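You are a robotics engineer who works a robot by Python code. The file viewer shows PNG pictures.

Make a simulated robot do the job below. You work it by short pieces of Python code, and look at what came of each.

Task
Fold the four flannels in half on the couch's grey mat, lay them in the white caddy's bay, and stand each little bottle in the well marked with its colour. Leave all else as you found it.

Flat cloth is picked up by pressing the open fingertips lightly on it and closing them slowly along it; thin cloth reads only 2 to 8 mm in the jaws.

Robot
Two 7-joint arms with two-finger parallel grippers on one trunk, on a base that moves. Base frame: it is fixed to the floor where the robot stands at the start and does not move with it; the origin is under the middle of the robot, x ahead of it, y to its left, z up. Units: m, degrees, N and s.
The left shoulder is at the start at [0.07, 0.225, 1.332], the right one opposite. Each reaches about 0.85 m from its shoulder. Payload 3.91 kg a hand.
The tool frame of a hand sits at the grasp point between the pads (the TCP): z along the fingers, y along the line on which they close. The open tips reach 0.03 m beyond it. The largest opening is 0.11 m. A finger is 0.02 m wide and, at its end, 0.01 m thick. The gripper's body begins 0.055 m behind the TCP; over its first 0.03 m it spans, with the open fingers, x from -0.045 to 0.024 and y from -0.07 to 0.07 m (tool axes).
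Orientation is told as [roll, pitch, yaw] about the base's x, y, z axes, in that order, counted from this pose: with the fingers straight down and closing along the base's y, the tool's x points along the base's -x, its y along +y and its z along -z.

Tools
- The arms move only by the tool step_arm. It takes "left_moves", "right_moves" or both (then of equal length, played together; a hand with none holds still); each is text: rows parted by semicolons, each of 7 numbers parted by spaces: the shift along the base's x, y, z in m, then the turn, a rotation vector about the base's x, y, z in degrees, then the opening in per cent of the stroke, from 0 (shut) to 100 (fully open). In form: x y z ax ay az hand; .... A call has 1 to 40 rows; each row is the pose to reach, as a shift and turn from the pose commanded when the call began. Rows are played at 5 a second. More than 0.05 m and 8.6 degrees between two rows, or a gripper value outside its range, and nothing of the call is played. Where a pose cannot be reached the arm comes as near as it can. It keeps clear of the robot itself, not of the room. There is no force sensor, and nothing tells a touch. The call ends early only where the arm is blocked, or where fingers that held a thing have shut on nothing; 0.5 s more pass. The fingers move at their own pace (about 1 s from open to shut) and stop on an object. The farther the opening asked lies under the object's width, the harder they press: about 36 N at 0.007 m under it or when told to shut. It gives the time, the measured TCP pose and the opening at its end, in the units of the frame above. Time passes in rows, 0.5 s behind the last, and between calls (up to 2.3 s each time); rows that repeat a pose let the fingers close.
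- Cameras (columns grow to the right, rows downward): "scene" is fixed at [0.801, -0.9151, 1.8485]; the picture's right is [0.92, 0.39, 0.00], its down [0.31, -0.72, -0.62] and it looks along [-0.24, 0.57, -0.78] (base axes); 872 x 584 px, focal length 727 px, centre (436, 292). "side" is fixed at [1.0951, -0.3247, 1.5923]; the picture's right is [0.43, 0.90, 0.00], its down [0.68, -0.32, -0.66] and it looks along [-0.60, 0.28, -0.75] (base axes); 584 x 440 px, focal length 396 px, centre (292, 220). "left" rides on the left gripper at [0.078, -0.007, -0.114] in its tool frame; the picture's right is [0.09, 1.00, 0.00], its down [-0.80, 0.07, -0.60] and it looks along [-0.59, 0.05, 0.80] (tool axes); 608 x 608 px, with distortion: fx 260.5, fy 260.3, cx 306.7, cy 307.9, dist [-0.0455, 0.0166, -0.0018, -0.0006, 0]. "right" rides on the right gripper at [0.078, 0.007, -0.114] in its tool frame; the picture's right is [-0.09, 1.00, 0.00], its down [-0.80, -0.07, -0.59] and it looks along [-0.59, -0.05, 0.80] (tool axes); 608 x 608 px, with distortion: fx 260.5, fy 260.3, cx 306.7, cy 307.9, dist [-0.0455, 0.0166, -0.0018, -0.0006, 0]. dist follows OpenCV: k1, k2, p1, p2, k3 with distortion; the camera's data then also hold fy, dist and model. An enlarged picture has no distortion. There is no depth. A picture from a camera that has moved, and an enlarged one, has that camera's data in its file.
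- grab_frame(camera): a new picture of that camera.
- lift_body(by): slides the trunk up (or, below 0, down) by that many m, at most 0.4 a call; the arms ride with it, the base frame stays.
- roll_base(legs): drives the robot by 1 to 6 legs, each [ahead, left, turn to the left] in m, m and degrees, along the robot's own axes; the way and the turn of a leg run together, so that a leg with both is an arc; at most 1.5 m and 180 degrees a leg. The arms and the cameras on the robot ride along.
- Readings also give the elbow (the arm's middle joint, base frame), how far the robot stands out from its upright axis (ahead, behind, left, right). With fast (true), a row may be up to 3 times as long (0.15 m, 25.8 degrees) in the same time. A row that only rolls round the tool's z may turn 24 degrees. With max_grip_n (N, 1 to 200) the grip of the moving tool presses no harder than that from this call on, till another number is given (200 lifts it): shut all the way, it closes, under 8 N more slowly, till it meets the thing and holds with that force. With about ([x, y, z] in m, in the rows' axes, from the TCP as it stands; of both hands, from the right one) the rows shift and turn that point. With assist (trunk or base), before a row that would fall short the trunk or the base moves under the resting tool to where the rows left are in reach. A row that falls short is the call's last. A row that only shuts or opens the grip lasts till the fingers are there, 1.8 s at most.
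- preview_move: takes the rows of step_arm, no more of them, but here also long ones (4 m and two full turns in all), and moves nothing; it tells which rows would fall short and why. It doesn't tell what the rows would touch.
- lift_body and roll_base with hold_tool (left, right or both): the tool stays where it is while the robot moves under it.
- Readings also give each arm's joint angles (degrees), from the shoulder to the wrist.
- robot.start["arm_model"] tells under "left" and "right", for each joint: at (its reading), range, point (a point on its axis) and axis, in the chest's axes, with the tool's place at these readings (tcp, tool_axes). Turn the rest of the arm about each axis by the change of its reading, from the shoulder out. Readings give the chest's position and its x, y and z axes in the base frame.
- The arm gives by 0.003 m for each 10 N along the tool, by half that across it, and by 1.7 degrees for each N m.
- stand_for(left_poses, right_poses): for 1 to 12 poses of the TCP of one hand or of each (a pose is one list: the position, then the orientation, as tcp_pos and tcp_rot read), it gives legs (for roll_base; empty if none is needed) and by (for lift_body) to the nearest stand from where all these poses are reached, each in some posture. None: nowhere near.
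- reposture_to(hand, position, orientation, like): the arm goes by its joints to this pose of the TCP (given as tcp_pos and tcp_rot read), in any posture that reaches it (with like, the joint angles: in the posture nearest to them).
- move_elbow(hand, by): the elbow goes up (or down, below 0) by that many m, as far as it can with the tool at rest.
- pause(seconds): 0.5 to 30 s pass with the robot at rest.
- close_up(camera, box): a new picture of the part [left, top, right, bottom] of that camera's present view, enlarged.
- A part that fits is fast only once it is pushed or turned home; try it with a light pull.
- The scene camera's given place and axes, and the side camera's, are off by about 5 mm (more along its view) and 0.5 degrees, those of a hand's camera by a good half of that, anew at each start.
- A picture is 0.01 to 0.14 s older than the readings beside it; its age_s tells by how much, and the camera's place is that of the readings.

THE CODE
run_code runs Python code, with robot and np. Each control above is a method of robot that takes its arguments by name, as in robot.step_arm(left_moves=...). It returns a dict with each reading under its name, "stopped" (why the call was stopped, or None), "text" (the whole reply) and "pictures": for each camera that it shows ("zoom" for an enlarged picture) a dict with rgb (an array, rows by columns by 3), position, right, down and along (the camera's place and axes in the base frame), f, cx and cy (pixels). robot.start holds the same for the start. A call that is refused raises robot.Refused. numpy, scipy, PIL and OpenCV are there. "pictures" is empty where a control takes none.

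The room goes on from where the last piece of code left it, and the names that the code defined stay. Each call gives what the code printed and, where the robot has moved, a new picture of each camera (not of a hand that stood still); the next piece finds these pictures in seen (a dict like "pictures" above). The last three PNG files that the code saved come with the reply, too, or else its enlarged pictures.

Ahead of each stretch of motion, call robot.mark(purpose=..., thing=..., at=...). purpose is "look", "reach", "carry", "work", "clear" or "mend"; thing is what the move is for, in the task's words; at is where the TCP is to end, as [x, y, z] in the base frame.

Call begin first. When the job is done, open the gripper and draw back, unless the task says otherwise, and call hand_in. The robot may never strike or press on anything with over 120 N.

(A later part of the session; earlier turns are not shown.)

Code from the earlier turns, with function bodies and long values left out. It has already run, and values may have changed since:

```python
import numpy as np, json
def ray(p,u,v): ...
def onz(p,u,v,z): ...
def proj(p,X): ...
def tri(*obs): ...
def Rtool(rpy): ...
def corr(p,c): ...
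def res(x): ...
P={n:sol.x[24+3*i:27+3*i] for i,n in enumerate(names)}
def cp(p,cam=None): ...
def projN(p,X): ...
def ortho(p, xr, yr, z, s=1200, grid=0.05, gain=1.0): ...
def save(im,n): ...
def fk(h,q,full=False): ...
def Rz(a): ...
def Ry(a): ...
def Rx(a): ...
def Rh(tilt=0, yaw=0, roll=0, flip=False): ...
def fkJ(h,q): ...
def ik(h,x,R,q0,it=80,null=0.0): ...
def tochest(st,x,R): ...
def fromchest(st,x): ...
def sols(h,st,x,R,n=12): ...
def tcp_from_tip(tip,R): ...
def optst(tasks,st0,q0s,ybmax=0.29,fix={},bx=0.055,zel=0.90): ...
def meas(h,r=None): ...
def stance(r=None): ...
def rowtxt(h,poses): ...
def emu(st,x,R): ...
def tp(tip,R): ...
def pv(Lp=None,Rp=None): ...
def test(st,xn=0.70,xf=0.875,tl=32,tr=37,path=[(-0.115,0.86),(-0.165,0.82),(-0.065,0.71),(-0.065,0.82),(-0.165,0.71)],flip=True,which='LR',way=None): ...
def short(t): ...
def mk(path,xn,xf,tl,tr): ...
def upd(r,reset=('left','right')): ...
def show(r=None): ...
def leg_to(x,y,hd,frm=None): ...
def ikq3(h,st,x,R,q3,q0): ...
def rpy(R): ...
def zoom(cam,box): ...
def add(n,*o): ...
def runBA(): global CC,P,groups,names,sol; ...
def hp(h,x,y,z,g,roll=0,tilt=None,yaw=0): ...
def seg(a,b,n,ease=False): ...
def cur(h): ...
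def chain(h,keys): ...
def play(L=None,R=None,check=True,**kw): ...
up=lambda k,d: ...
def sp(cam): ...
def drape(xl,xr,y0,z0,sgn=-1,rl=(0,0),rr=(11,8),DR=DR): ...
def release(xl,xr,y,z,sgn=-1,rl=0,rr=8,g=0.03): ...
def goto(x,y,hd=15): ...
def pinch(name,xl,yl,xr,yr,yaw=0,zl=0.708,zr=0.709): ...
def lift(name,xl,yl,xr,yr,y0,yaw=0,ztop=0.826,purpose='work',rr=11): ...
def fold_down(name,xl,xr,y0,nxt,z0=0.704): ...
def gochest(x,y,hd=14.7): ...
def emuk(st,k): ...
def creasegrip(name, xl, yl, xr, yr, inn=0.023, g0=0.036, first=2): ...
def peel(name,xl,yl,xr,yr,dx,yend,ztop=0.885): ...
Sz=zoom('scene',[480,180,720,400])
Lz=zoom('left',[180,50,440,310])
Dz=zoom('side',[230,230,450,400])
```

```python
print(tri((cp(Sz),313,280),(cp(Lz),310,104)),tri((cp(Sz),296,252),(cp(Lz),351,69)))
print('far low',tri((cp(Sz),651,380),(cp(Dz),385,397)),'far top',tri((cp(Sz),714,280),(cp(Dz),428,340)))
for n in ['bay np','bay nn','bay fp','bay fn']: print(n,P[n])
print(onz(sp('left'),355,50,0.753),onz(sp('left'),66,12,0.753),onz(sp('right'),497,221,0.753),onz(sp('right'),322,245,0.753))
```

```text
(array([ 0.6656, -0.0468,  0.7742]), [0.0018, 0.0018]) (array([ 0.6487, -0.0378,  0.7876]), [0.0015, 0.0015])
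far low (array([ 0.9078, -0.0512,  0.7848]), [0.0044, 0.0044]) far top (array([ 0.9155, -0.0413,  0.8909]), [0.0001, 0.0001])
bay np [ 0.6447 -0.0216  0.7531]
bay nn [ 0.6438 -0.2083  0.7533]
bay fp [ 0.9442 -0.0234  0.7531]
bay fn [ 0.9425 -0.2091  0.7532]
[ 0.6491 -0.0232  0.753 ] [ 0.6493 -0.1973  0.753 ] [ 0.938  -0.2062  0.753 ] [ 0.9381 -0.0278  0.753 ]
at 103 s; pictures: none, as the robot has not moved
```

```python
DB=[(0.003,0.108),(0.009,0.099),(0.020,0.090),(0.034,0.079),(0.049,0.066),(0.064,0.053),(0.079,0.040),(0.092,0.029),(0.102,0.020),(0.108,0.015),(0.110,0.013)]
def laybay(name,xl,xr,y0,z0,zin=0.868):
    L=chain('left',[(hp('left',xl,y0,zin,0),2),(hp('left',xl,y0,z0+0.119,0),3)])
    R=chain('right',[(hp('right',xr,y0,zin+0.001,0,roll=14),2),(hp('right',xr,y0,z0+0.120,0,roll=14),3)])
    L2,R2=drape(xl,xr,y0,z0,rr=(14,1),DR=DB)
    L+=L2;R+=R2
    robot.mark(purpose='carry',thing=name,at=L[-1][0].tolist())
    return play(L,R)
r=laybay('blue flannel',0.712,0.888,-0.051,0.707,zin=0.876)
Sz=zoom('scene',[480,240,720,440]);Dz=zoom('side',[230,260,430,440])
```

```text
stopped None clock 107.1 base [0.0485, -0.1829, 14.7] chest [0.0501, -0.1785, 1.0593]
left tcp [ 0.6955 -0.1617  0.7447] tip [ 0.7123 -0.1617  0.7198] rot [0.1, -34.0, -0.3] gap 0.0022 err mm [ 0.3 -0.7 -0.2] q [76.8, -10.4, -86.3, 47.9, -55.4, -34.5, 119.7] elb [0.348, 0.057, 0.994]
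right tcp [ 0.8673 -0.1629  0.7431] tip [ 0.8866 -0.1625  0.7201] rot [-1.2, 40.0, 179.3] gap 0.002 err mm [-1.4 -1.5 -0.9] q [70.0, 11.8, -61.5, 32.7, -36.5, -40.5, -89.9] elb [0.453, -0.35, 0.967]
at 107 s; pictures: scene, right, left, side, 195_zoom.png, 196_zoom.png
```

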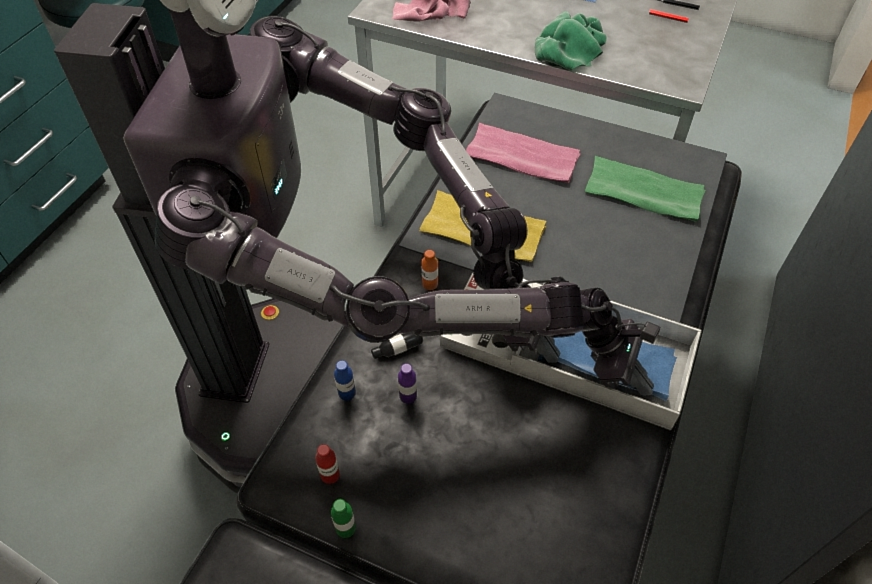

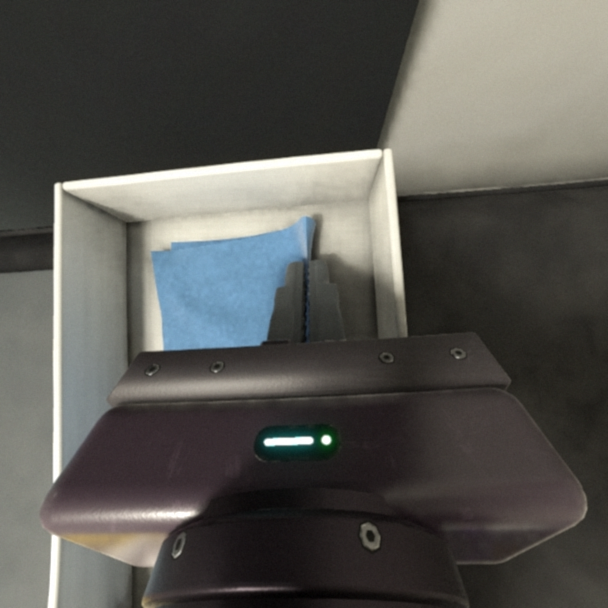

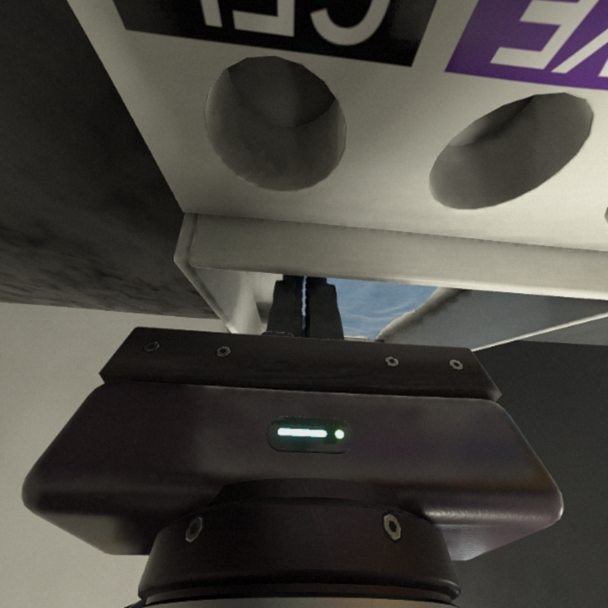

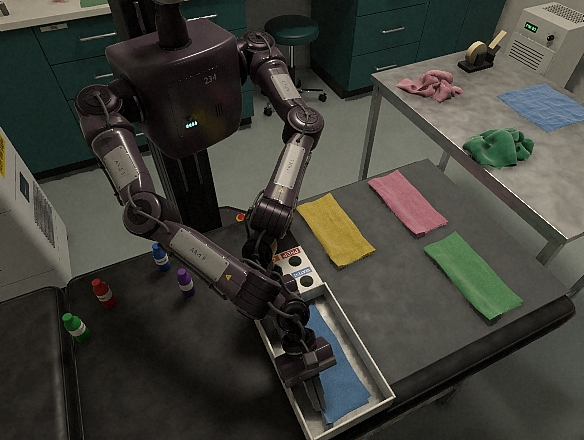

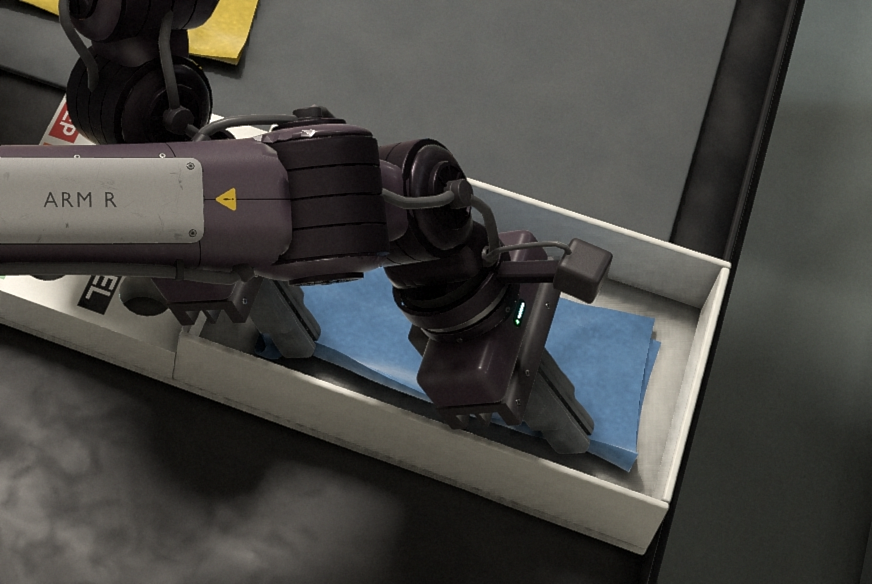

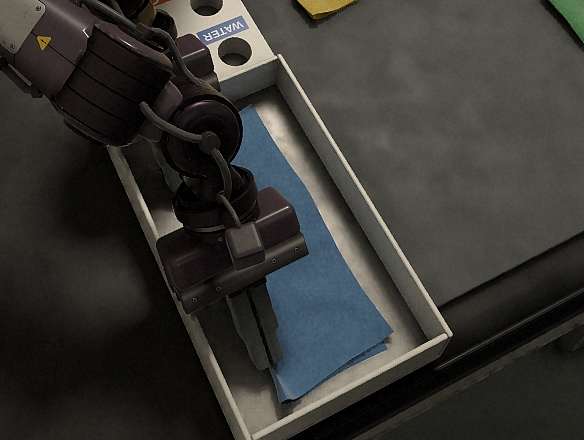

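```python
def relbay(name,xl,xr,ye,z,nxt,g=0.022):
    K=[(-0.002,0.0),(-0.005,0.001),(-0.009,0.003),(-0.011,0.010),(-0.009,0.030)]
    L=[hp('left',xl,ye+dy,z+dz,g) for dy,dz in K];R=[hp('right',xr,ye+dy,z+dz+0.001,g,roll=1) for dy,dz in K]
    zz=max(0.775,z+0.05)
    L+=seg(L[-1],hp('left',xl-0.005,ye+0.002,zz,g+0.006),1);R+=seg(R[-1],hp('right',xr-0.005,ye+0.002,zz,g+0.006),1)
    L+=seg(L[-1],nxt[0],2);R+=seg(R[-1],nxt[1],2)
    robot.mark(purpose='clear',thing=name,at=L[-1][0].tolist())
    return play(L,R)
r=relbay('blue flannel',0.712,0.888,-0.161,0.720,(hp('left',0.675,-0.145,0.79,0.036),hp('right',0.851,-0.145,0.79,0.036)))
Sz=zoom('scene',[480,240,720,440]);Dz=zoom('side',[230,260,430,440])
```

```text
stopped None clock 109.8 base [0.0485, -0.1829, 14.7] chest [0.05, -0.1783, 1.0595]
left tcp [ 0.6582 -0.1453  0.8148] tip [ 0.675  -0.1452  0.7899] rot [0.3, -34.0, -0.1] gap 0.0362 err mm [-0.  -0.3 -0.1] q [81.1, -2.6, -79.8, 65.6, -70.8, -38.4, 132.1] elb [0.349, 0.1, 1.017]
right tcp [ 0.8302 -0.1463  0.8129] tip [ 0.8495 -0.1463  0.7899] rot [-0.1, 40.0, 179.9] gap 0.036 err mm [-1.5 -1.3 -0.1] q [70.6, 17.0, -56.0, 51.0, -51.8, -52.8, -78.0] elb [0.457, -0.377, 0.973]
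at 110 s; pictures: scene, right, left, side, 200_zoom.png, 201_zoom.png
```

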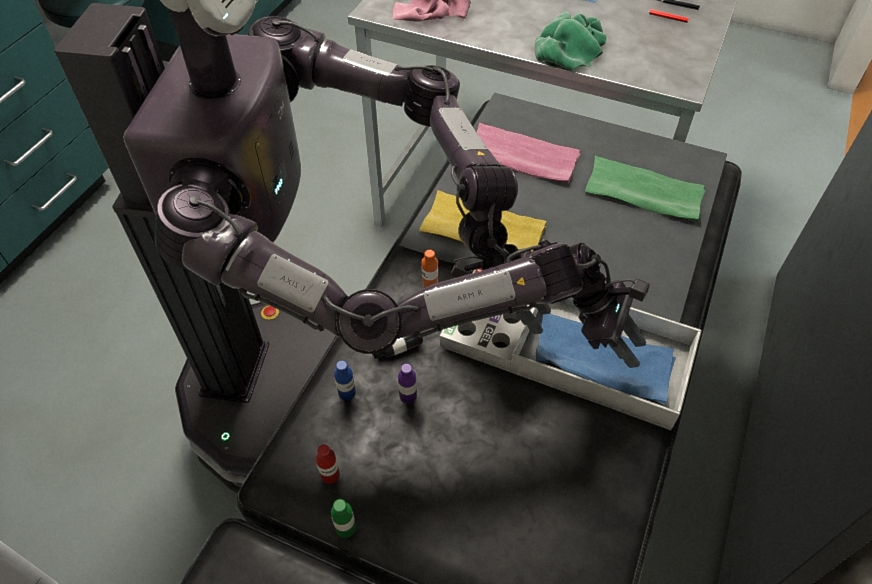

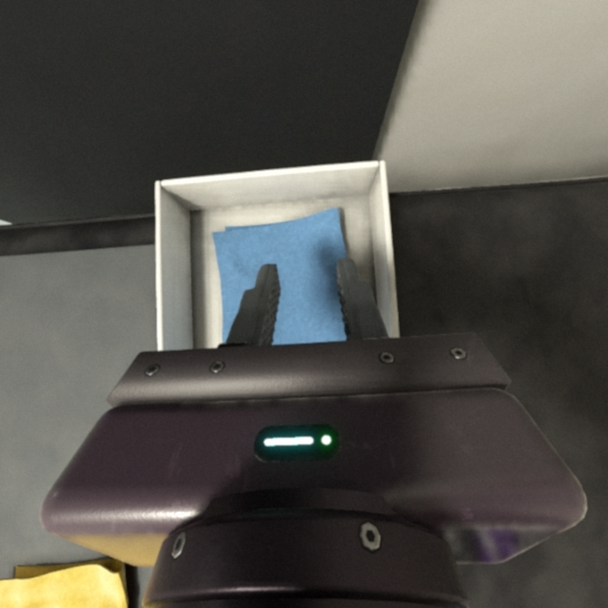

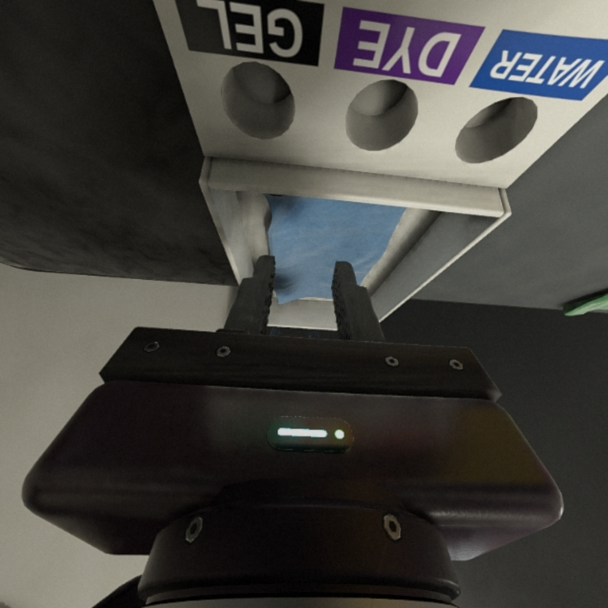

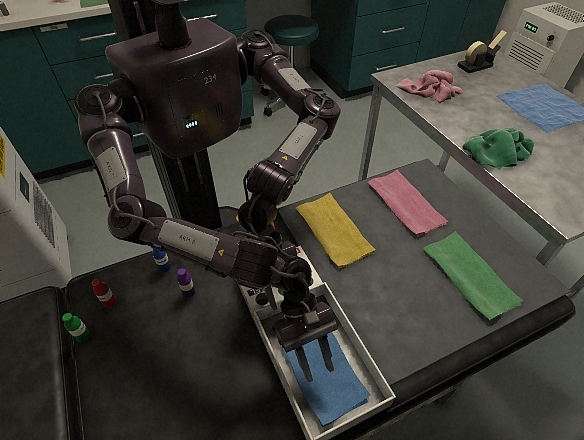

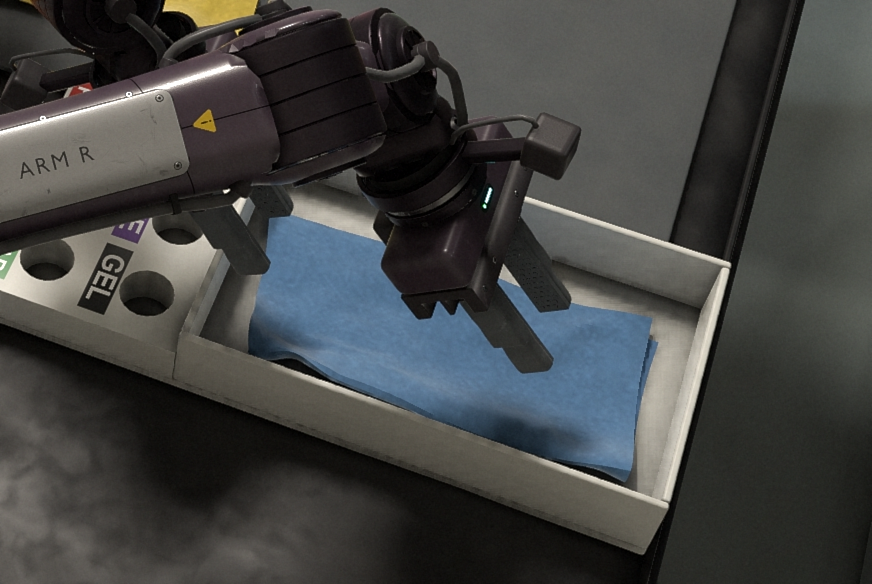

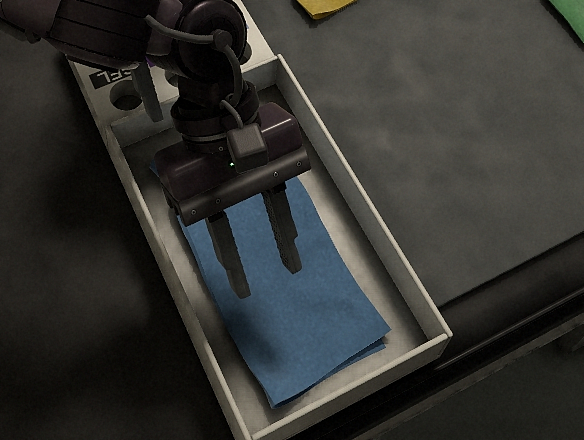

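```python
M1=zoom('side',[285,160,535,330])
a=ortho(cp(M1),(0.30,0.93),(0.0,0.47),0.712,s=1500,grid=0.02,gain=1.6)
save(a,'a.png')
robot.mark(purpose='reach',thing='green flannel',at=hp('left',0.675,0.30,0.79,0)[0].tolist())
r=gochest(0.050,0.268,14.7)
Lz=zoom('left',[200,60,500,360]);Rz_=zoom('right',[130,130,430,430])
a=ortho(cp(Rz_),(0.78,0.93),(0.24,0.46),0.712,s=3000,grid=0.02,gain=1.2)
b=ortho(cp(Lz),(0.60,0.80),(0.24,0.46),0.712,s=3000,grid=0.02,gain=1.6)
save(np.vstack([a,b]),'b.png')
```

```text
stopped None clock 113.0 base [0.0441, 0.2661, 15.0] chest [0.0492, 0.2675, 1.0595]
left tcp [0.6573 0.3037 0.8147] tip [0.6741 0.3039 0.7898] rot [0.2, -34.0, 0.2] gap 0.0362 err mm [0. 0. 0.] q [81.1, -2.6, -79.8, 65.6, -70.8, -38.4, 132.1] elb [0.347, 0.547, 1.017]
right tcp [0.8292 0.3037 0.8129] tip [0.8485 0.3038 0.7899] rot [-0.1, 40.0, -179.8] gap 0.036 err mm [0. 0. 0.] q [70.6, 17.0, -56.1, 51.1, -51.8, -52.8, -78.0] elb [0.457, 0.07, 0.973]
at 113 s; pictures: scene, right, left, side, a.png, b.png
```

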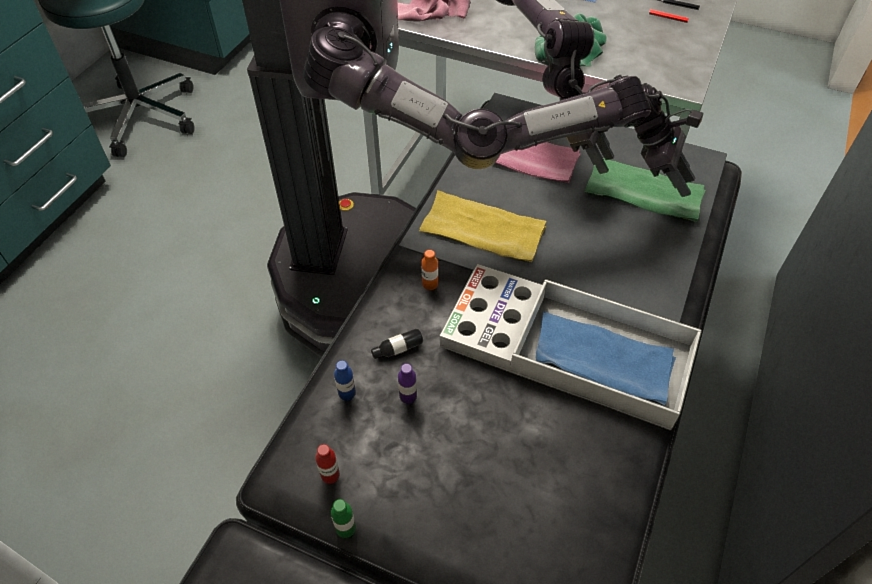

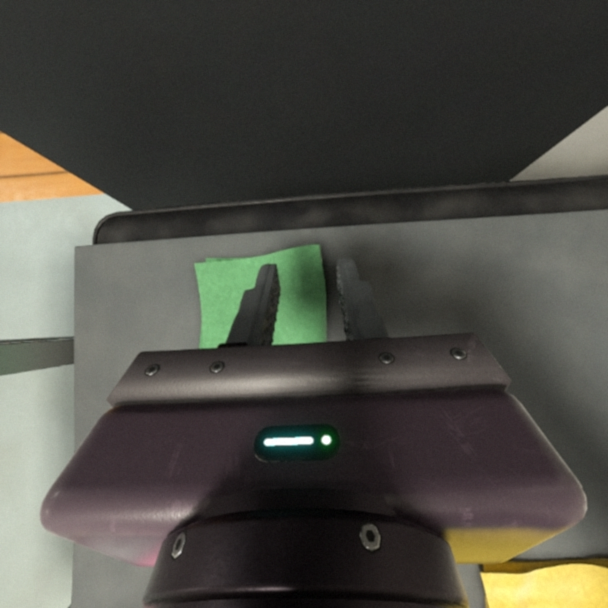

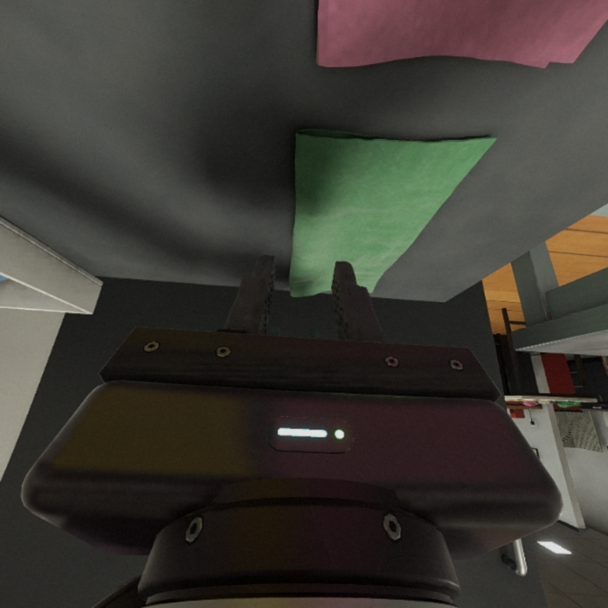

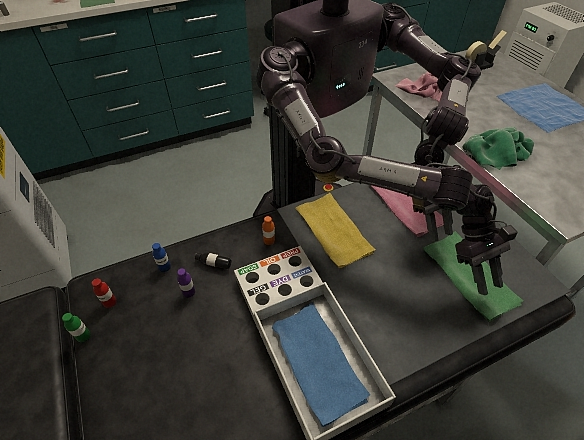

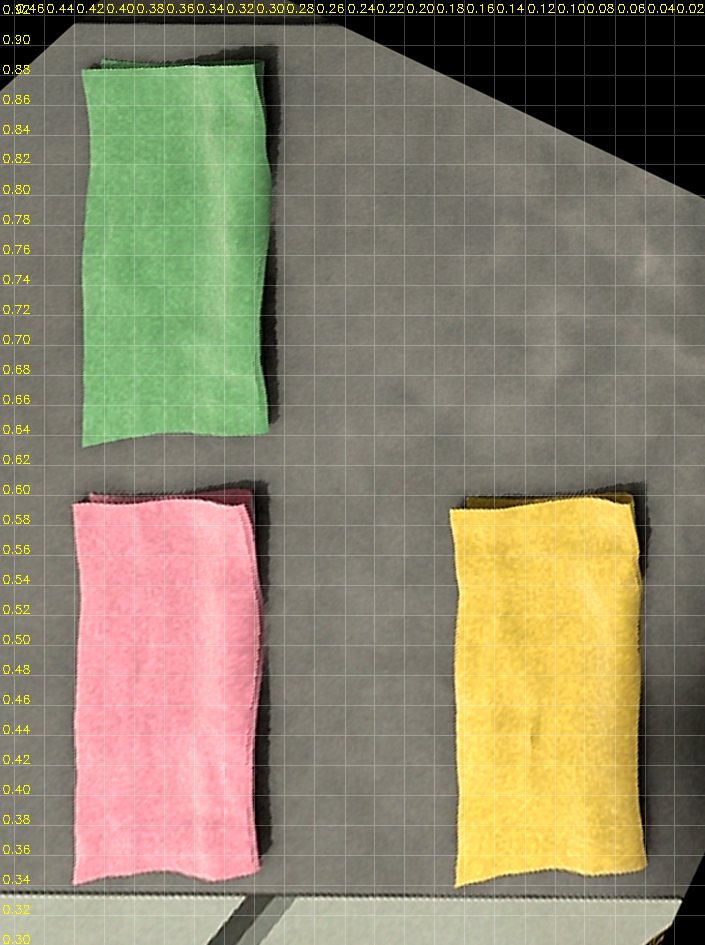

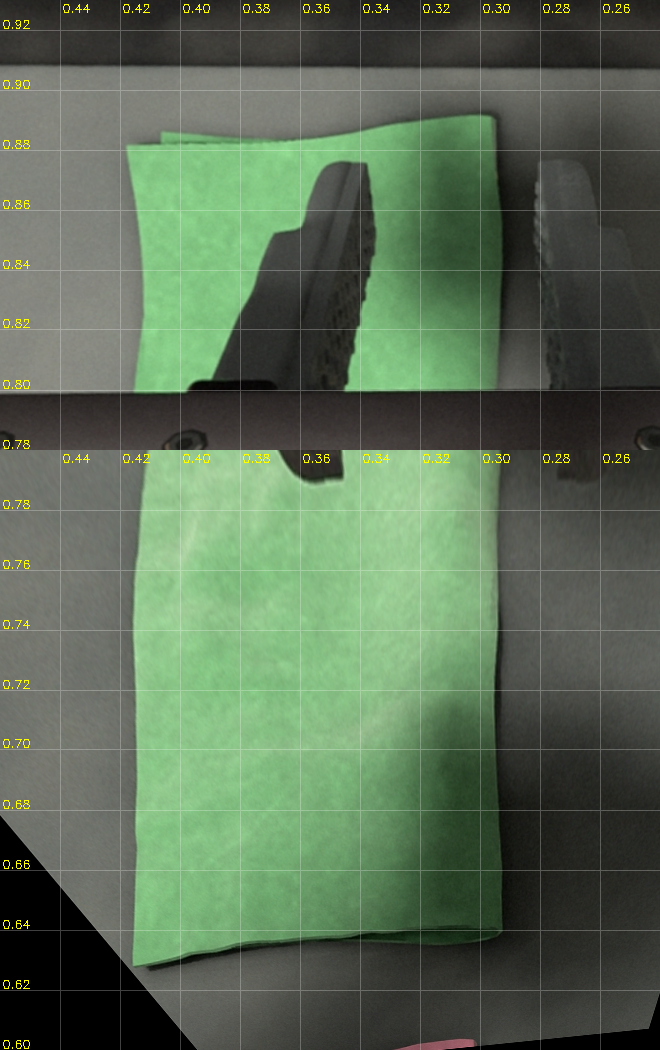

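```python
r=creasegrip('green flannel',0.671,0.293,0.851,0.293,first=3)
assert min(r['left_finger_gap'],r['right_finger_gap'])>0.0012
Lz=zoom('left',[200,160,420,380])
r=peel('green flannel',0.671,0.314,0.851,0.314,0.034,0.398)
z=zoom('scene',[540,40,760,220]);z=zoom('left',[180,50,440,310])
```

```text
stopped None clock 114.5 base [0.0441, 0.2664, 15.0] chest [0.0488, 0.2673, 1.0596]
left tcp [0.654  0.2965 0.7346] tip [0.6708 0.2977 0.7098] rot [3.5, -34.0, -2.1] gap 0.036 err mm [-0.2 -0.2  1.3] q [74.7, -4.7, -86.9, 61.3, -60.1, -41.5, 126.0] elb [0.342, 0.534, 0.982]
right tcp [0.8317 0.2968 0.734 ] tip [0.851  0.2981 0.711 ] rot [-4.0, 39.9, 177.7] gap 0.036 err mm [-0.   0.   1.4] q [65.2, 17.8, -62.1, 48.0, -39.2, -44.7, -81.3] elb [0.448, 0.065, 0.946]
stopped None clock 116.5 base [0.044, 0.2663, 15.0] chest [0.0479, 0.2667, 1.06]
left tcp [0.6536 0.3105 0.7352] tip [0.6704 0.3118 0.7104] rot [3.5, -34.1, -1.8] gap 0.0083 err mm [-0.6 -2.2  1.9] q [75.3, -2.3, -87.8, 63.3, -60.0, -40.5, 126.8] elb [0.341, 0.546, 0.985]
right tcp [0.8312 0.311  0.7344] tip [0.8506 0.312  0.7115] rot [-3.7, 40.1, 177.3] gap 0.002 err mm [-0.5 -1.8  1.8] q [65.9, 15.0, -62.7, 45.1, -38.0, -45.3, -81.6] elb [0.448, 0.08, 0.949]
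stopped None clock 119.5 base [0.044, 0.2663, 15.0] chest [0.0494, 0.2685, 1.0598]
left tcp [0.6881 0.3984 0.91  ] tip [0.7049 0.3984 0.8852] rot [0.0, -34.1, 0.1] gap 0.002 err mm [-0.1  0.4  0.1] q [90.0, 7.0, -73.5, 65.2, -77.4, -29.4, 125.2] elb [0.338, 0.597, 1.066]
right tcp [0.8669 0.3949 0.9087] tip [0.8862 0.4001 0.8863] rot [-16.6, 38.9, 169.6] gap 0.002 err mm [2.2 2.1 0.3] q [86.8, -2.3, -47.9, 17.3, -43.4, -43.0, -88.5] elb [0.451, 0.171, 1.057]
at 120 s; pictures: scene, right, left, side, 212_zoom.png, 215_zoom.png, 216_zoom.png
```

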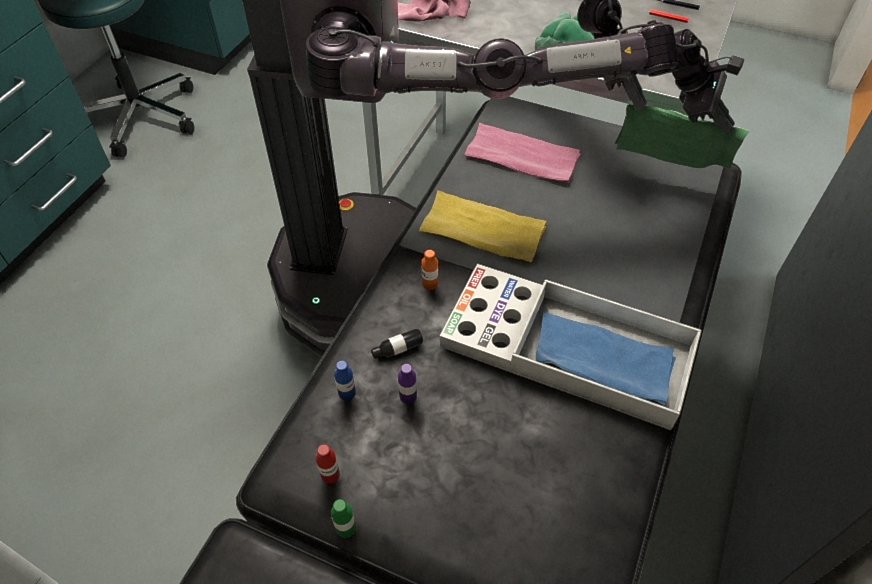

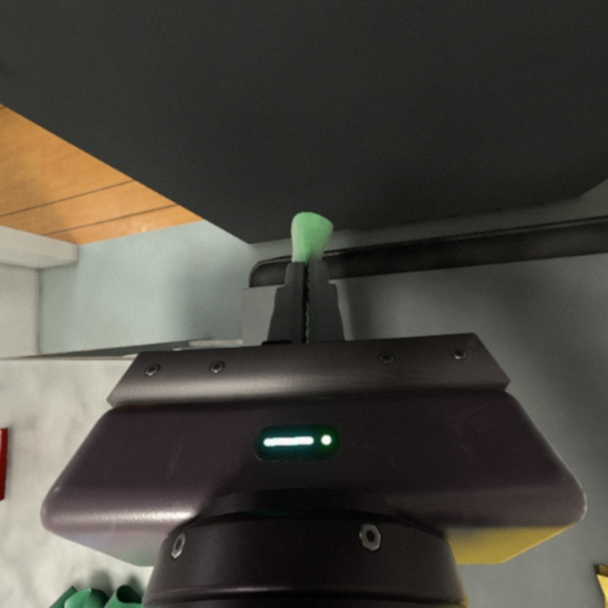

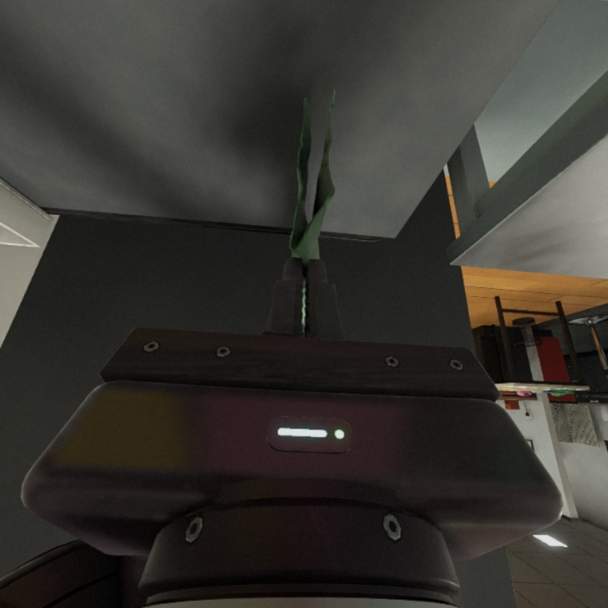

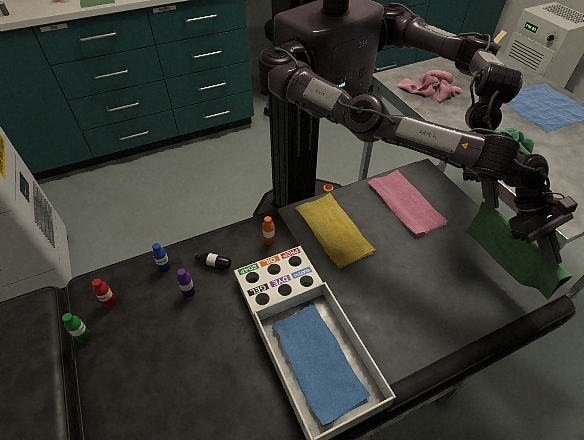

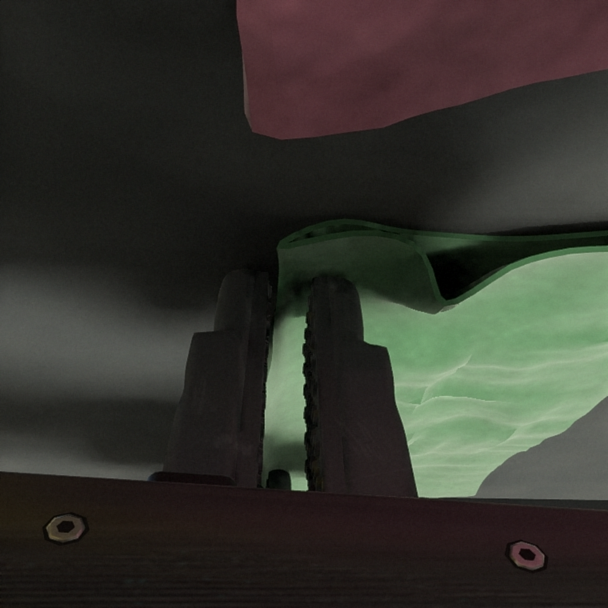

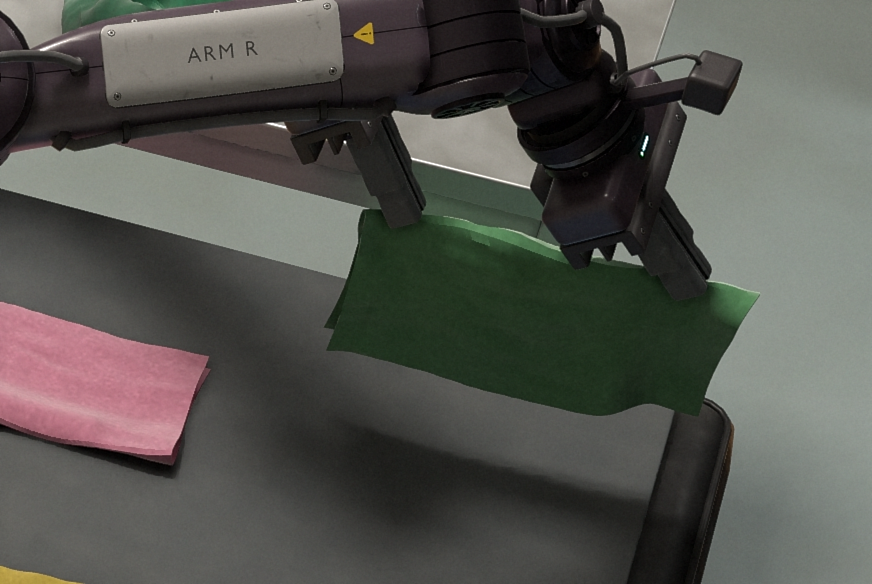

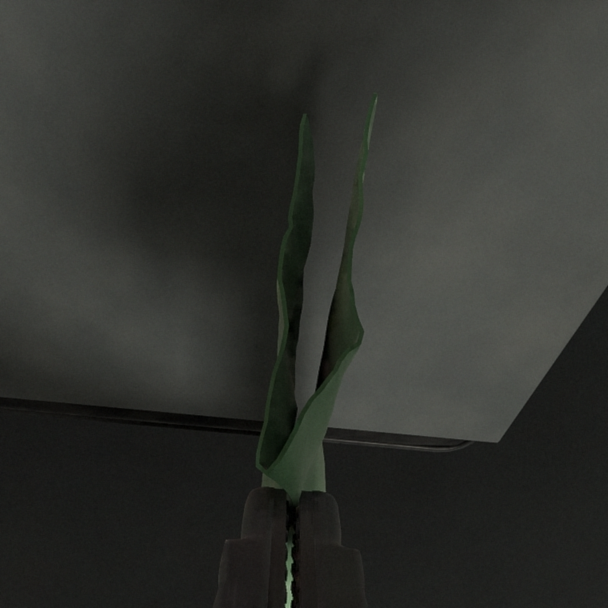

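```python
robot.mark(purpose='carry',thing='green flannel',at=hp('left',0.706,-0.05,0.885,0)[0].tolist())
r=gochest(0.051,-0.181,14.9)
Sz=zoom('scene',[480,180,720,400]);Lz=zoom('left',[180,50,440,310]);Dz=zoom('side',[230,230,450,400])
```

```text
stopped None clock 123.1 base [0.0457, -0.1837, 15.0] chest [0.0517, -0.183, 1.0598]
left tcp [ 0.6902 -0.0535  0.91  ] tip [ 0.707  -0.0535  0.8852] rot [0.0, -34.1, 0.1] gap 0.002 err mm [0. 0. 0.] q [89.9, 7.1, -73.5, 65.2, -77.4, -29.4, 125.2] elb [0.341, 0.146, 1.065]
right tcp [ 0.8693 -0.0573  0.9088] tip [ 0.8886 -0.0521  0.8864] rot [-16.7, 38.9, 169.5] gap 0.002 err mm [0. 0. 0.] q [86.7, -2.2, -47.9, 17.4, -43.4, -43.0, -88.4] elb [0.454, -0.28, 1.056]
at 124 s; pictures: scene, right, left, side, 219_zoom.png, 220_zoom.png, 221_zoom.png
```

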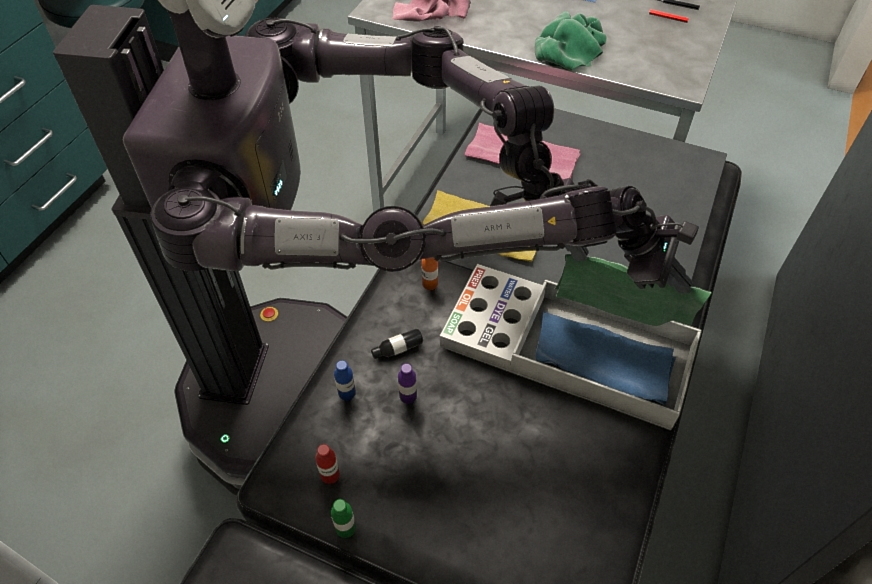

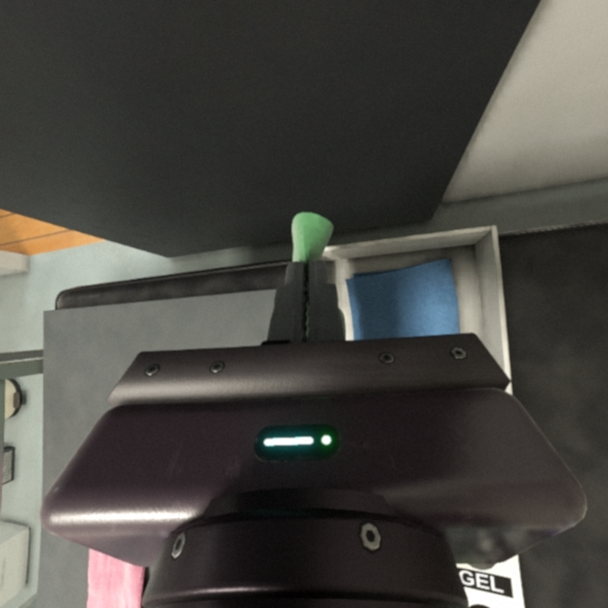

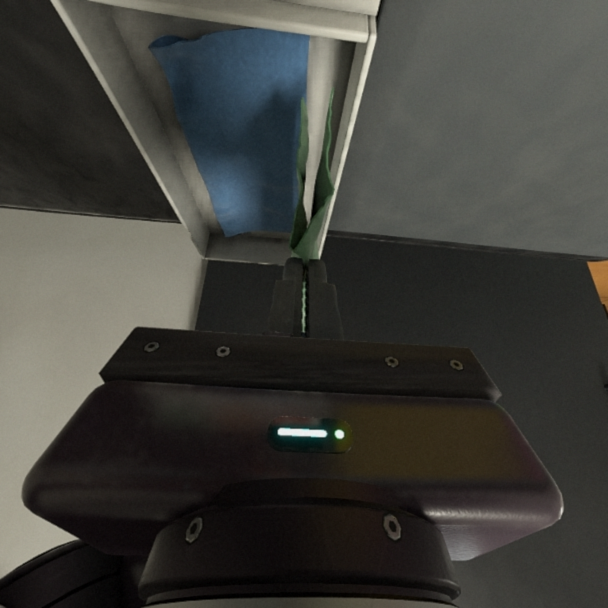

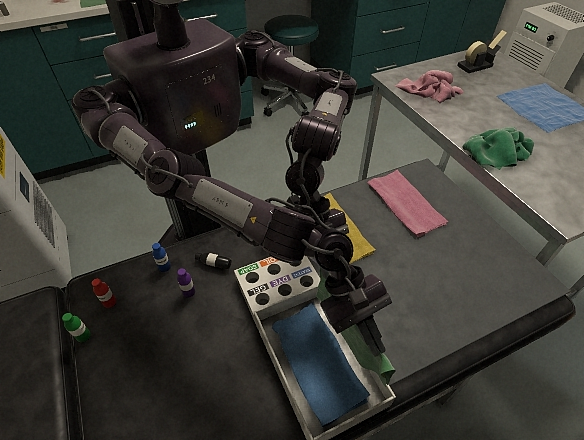

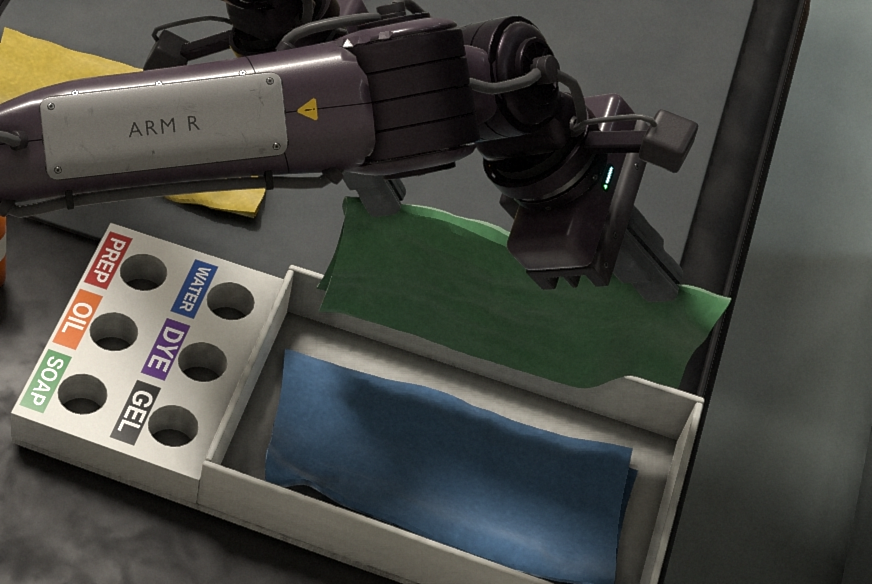

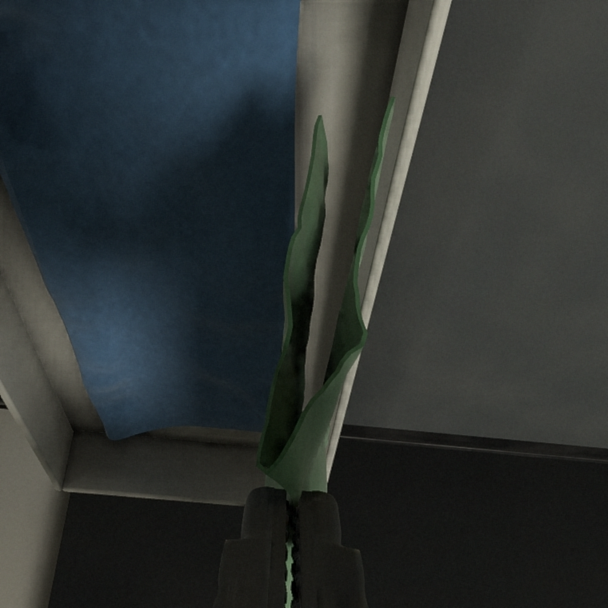

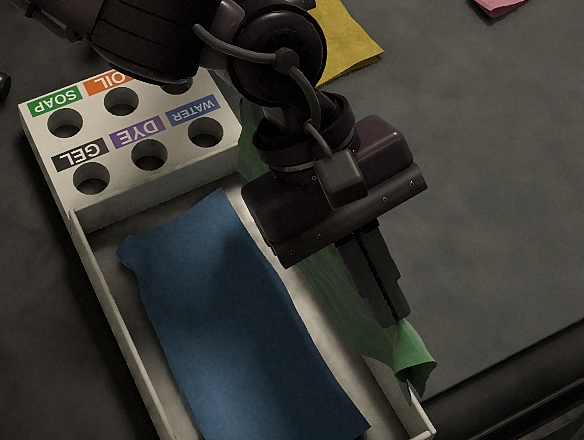

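```python
print(tri((cp(Sz),320,309),(cp(Lz),320,116)),tri((cp(Sz),317,286),(cp(Lz),394,98)))
print('far low',tri((cp(Sz),680,389),(cp(Dz),411,405)),'far top',tri((cp(Sz),731,298),(cp(Dz),436,363)))
Dz2=zoom('side',[345,320,415,400]);Sz2=zoom('scene',[650,270,730,340])
save(np.clip(Dz2['rgb']*2.0,0,255).astype('u1'),'a.png');save(np.clip(Sz2['rgb']*2.0,0,255).astype('u1'),'b.png')
```

```text
(array([ 0.6789, -0.0533,  0.7584]), [0.0026, 0.0026]) (array([ 0.6711, -0.0326,  0.7581]), [0.0036, 0.0036])
far low (array([ 0.9241, -0.0363,  0.7729]), [0.0017, 0.0017]) far top (array([ 0.929 , -0.0418,  0.8804]), [0.0004, 0.0004])
at 125 s; pictures: a.png, b.png
```

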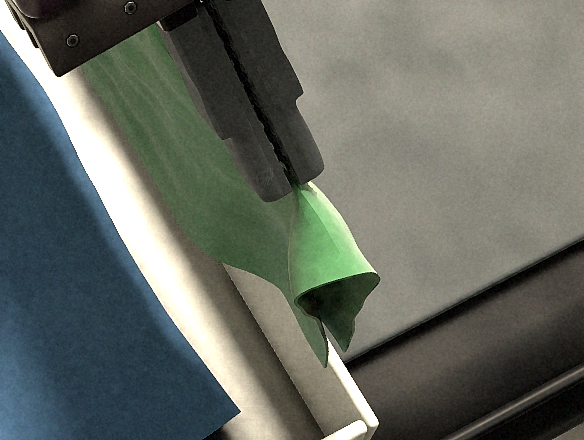

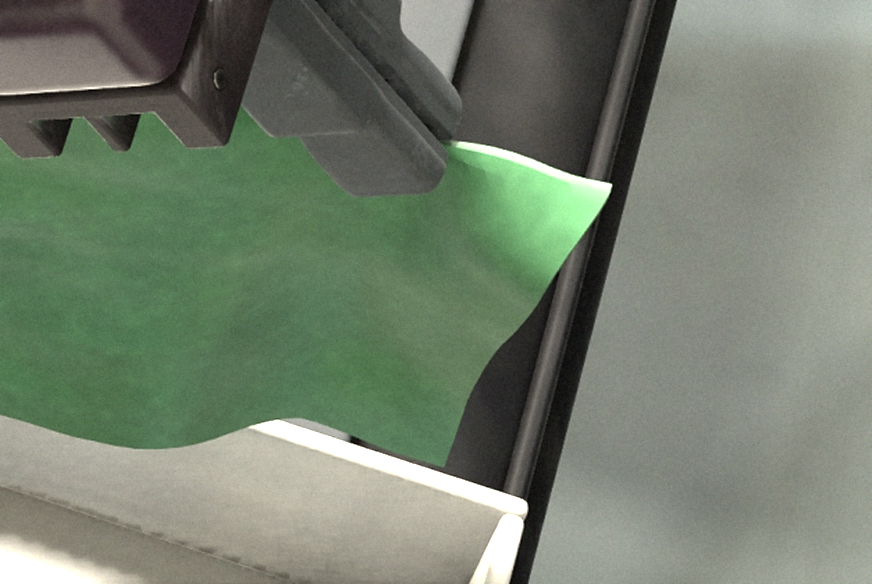

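```python
def laybay2(name,xl,xr,yin,y0,ye,zs,zE,Lh,ztop=0.885):
    zc=zs+Lh
    K=[(yin,ztop-0.003,2,13),(yin+0.002,0.735+Lh,2,13),(y0,zc+0.002,2,14)]
    L=chain('left',[(hp('left',xl,y,z,0),n) for y,z,n,ro in K]);R=chain('right',[(hp('right',xr,y,z+0.001,0,roll=ro),n) for y,z,n,ro in K])
    for i,(d,h) in enumerate(DB):
        u=d/0.110;v=(h-0.013)/(0.114-0.013);t=(i+1)/len(DB)
        y=y0+(ye-y0)*u;z=zE+(zc-zE)*v
        L.append(hp('left',xl,y,z,0));R.append(hp('right',xr,y,z+0.001,0,roll=14-13*t))
    robot.mark(purpose='carry',thing=name,at=L[-1][0].tolist())
    return play(L,R)
r=laybay2('green flannel',0.703,0.883,-0.069,-0.054,-0.164,0.709,0.731,0.120)
Sz=zoom('scene',[480,240,720,440]);Dz=zoom('side',[230,260,430,440])
```

```text
stopped None clock 129.1 base [0.0457, -0.1839, 15.0] chest [0.0517, -0.1837, 1.0603]
left tcp [ 0.6862 -0.1636  0.7554] tip [ 0.703  -0.1635  0.7306] rot [0.1, -34.1, 0.1] gap 0.002 err mm [-0.   0.4 -0.5] q [76.6, -8.2, -84.5, 53.0, -58.0, -37.1, 121.8] elb [0.348, 0.065, 0.994]
right tcp [ 0.8623 -0.1659  0.7542] tip [ 0.8815 -0.1654  0.7312] rot [-1.4, 39.9, 179.2] gap 0.002 err mm [-1.4 -1.5 -0.8] q [70.4, 14.3, -63.0, 37.7, -40.0, -41.5, -85.0] elb [0.458, -0.366, 0.97]
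at 129 s; pictures: scene, right, left, side, 227_zoom.png, 228_zoom.png
```

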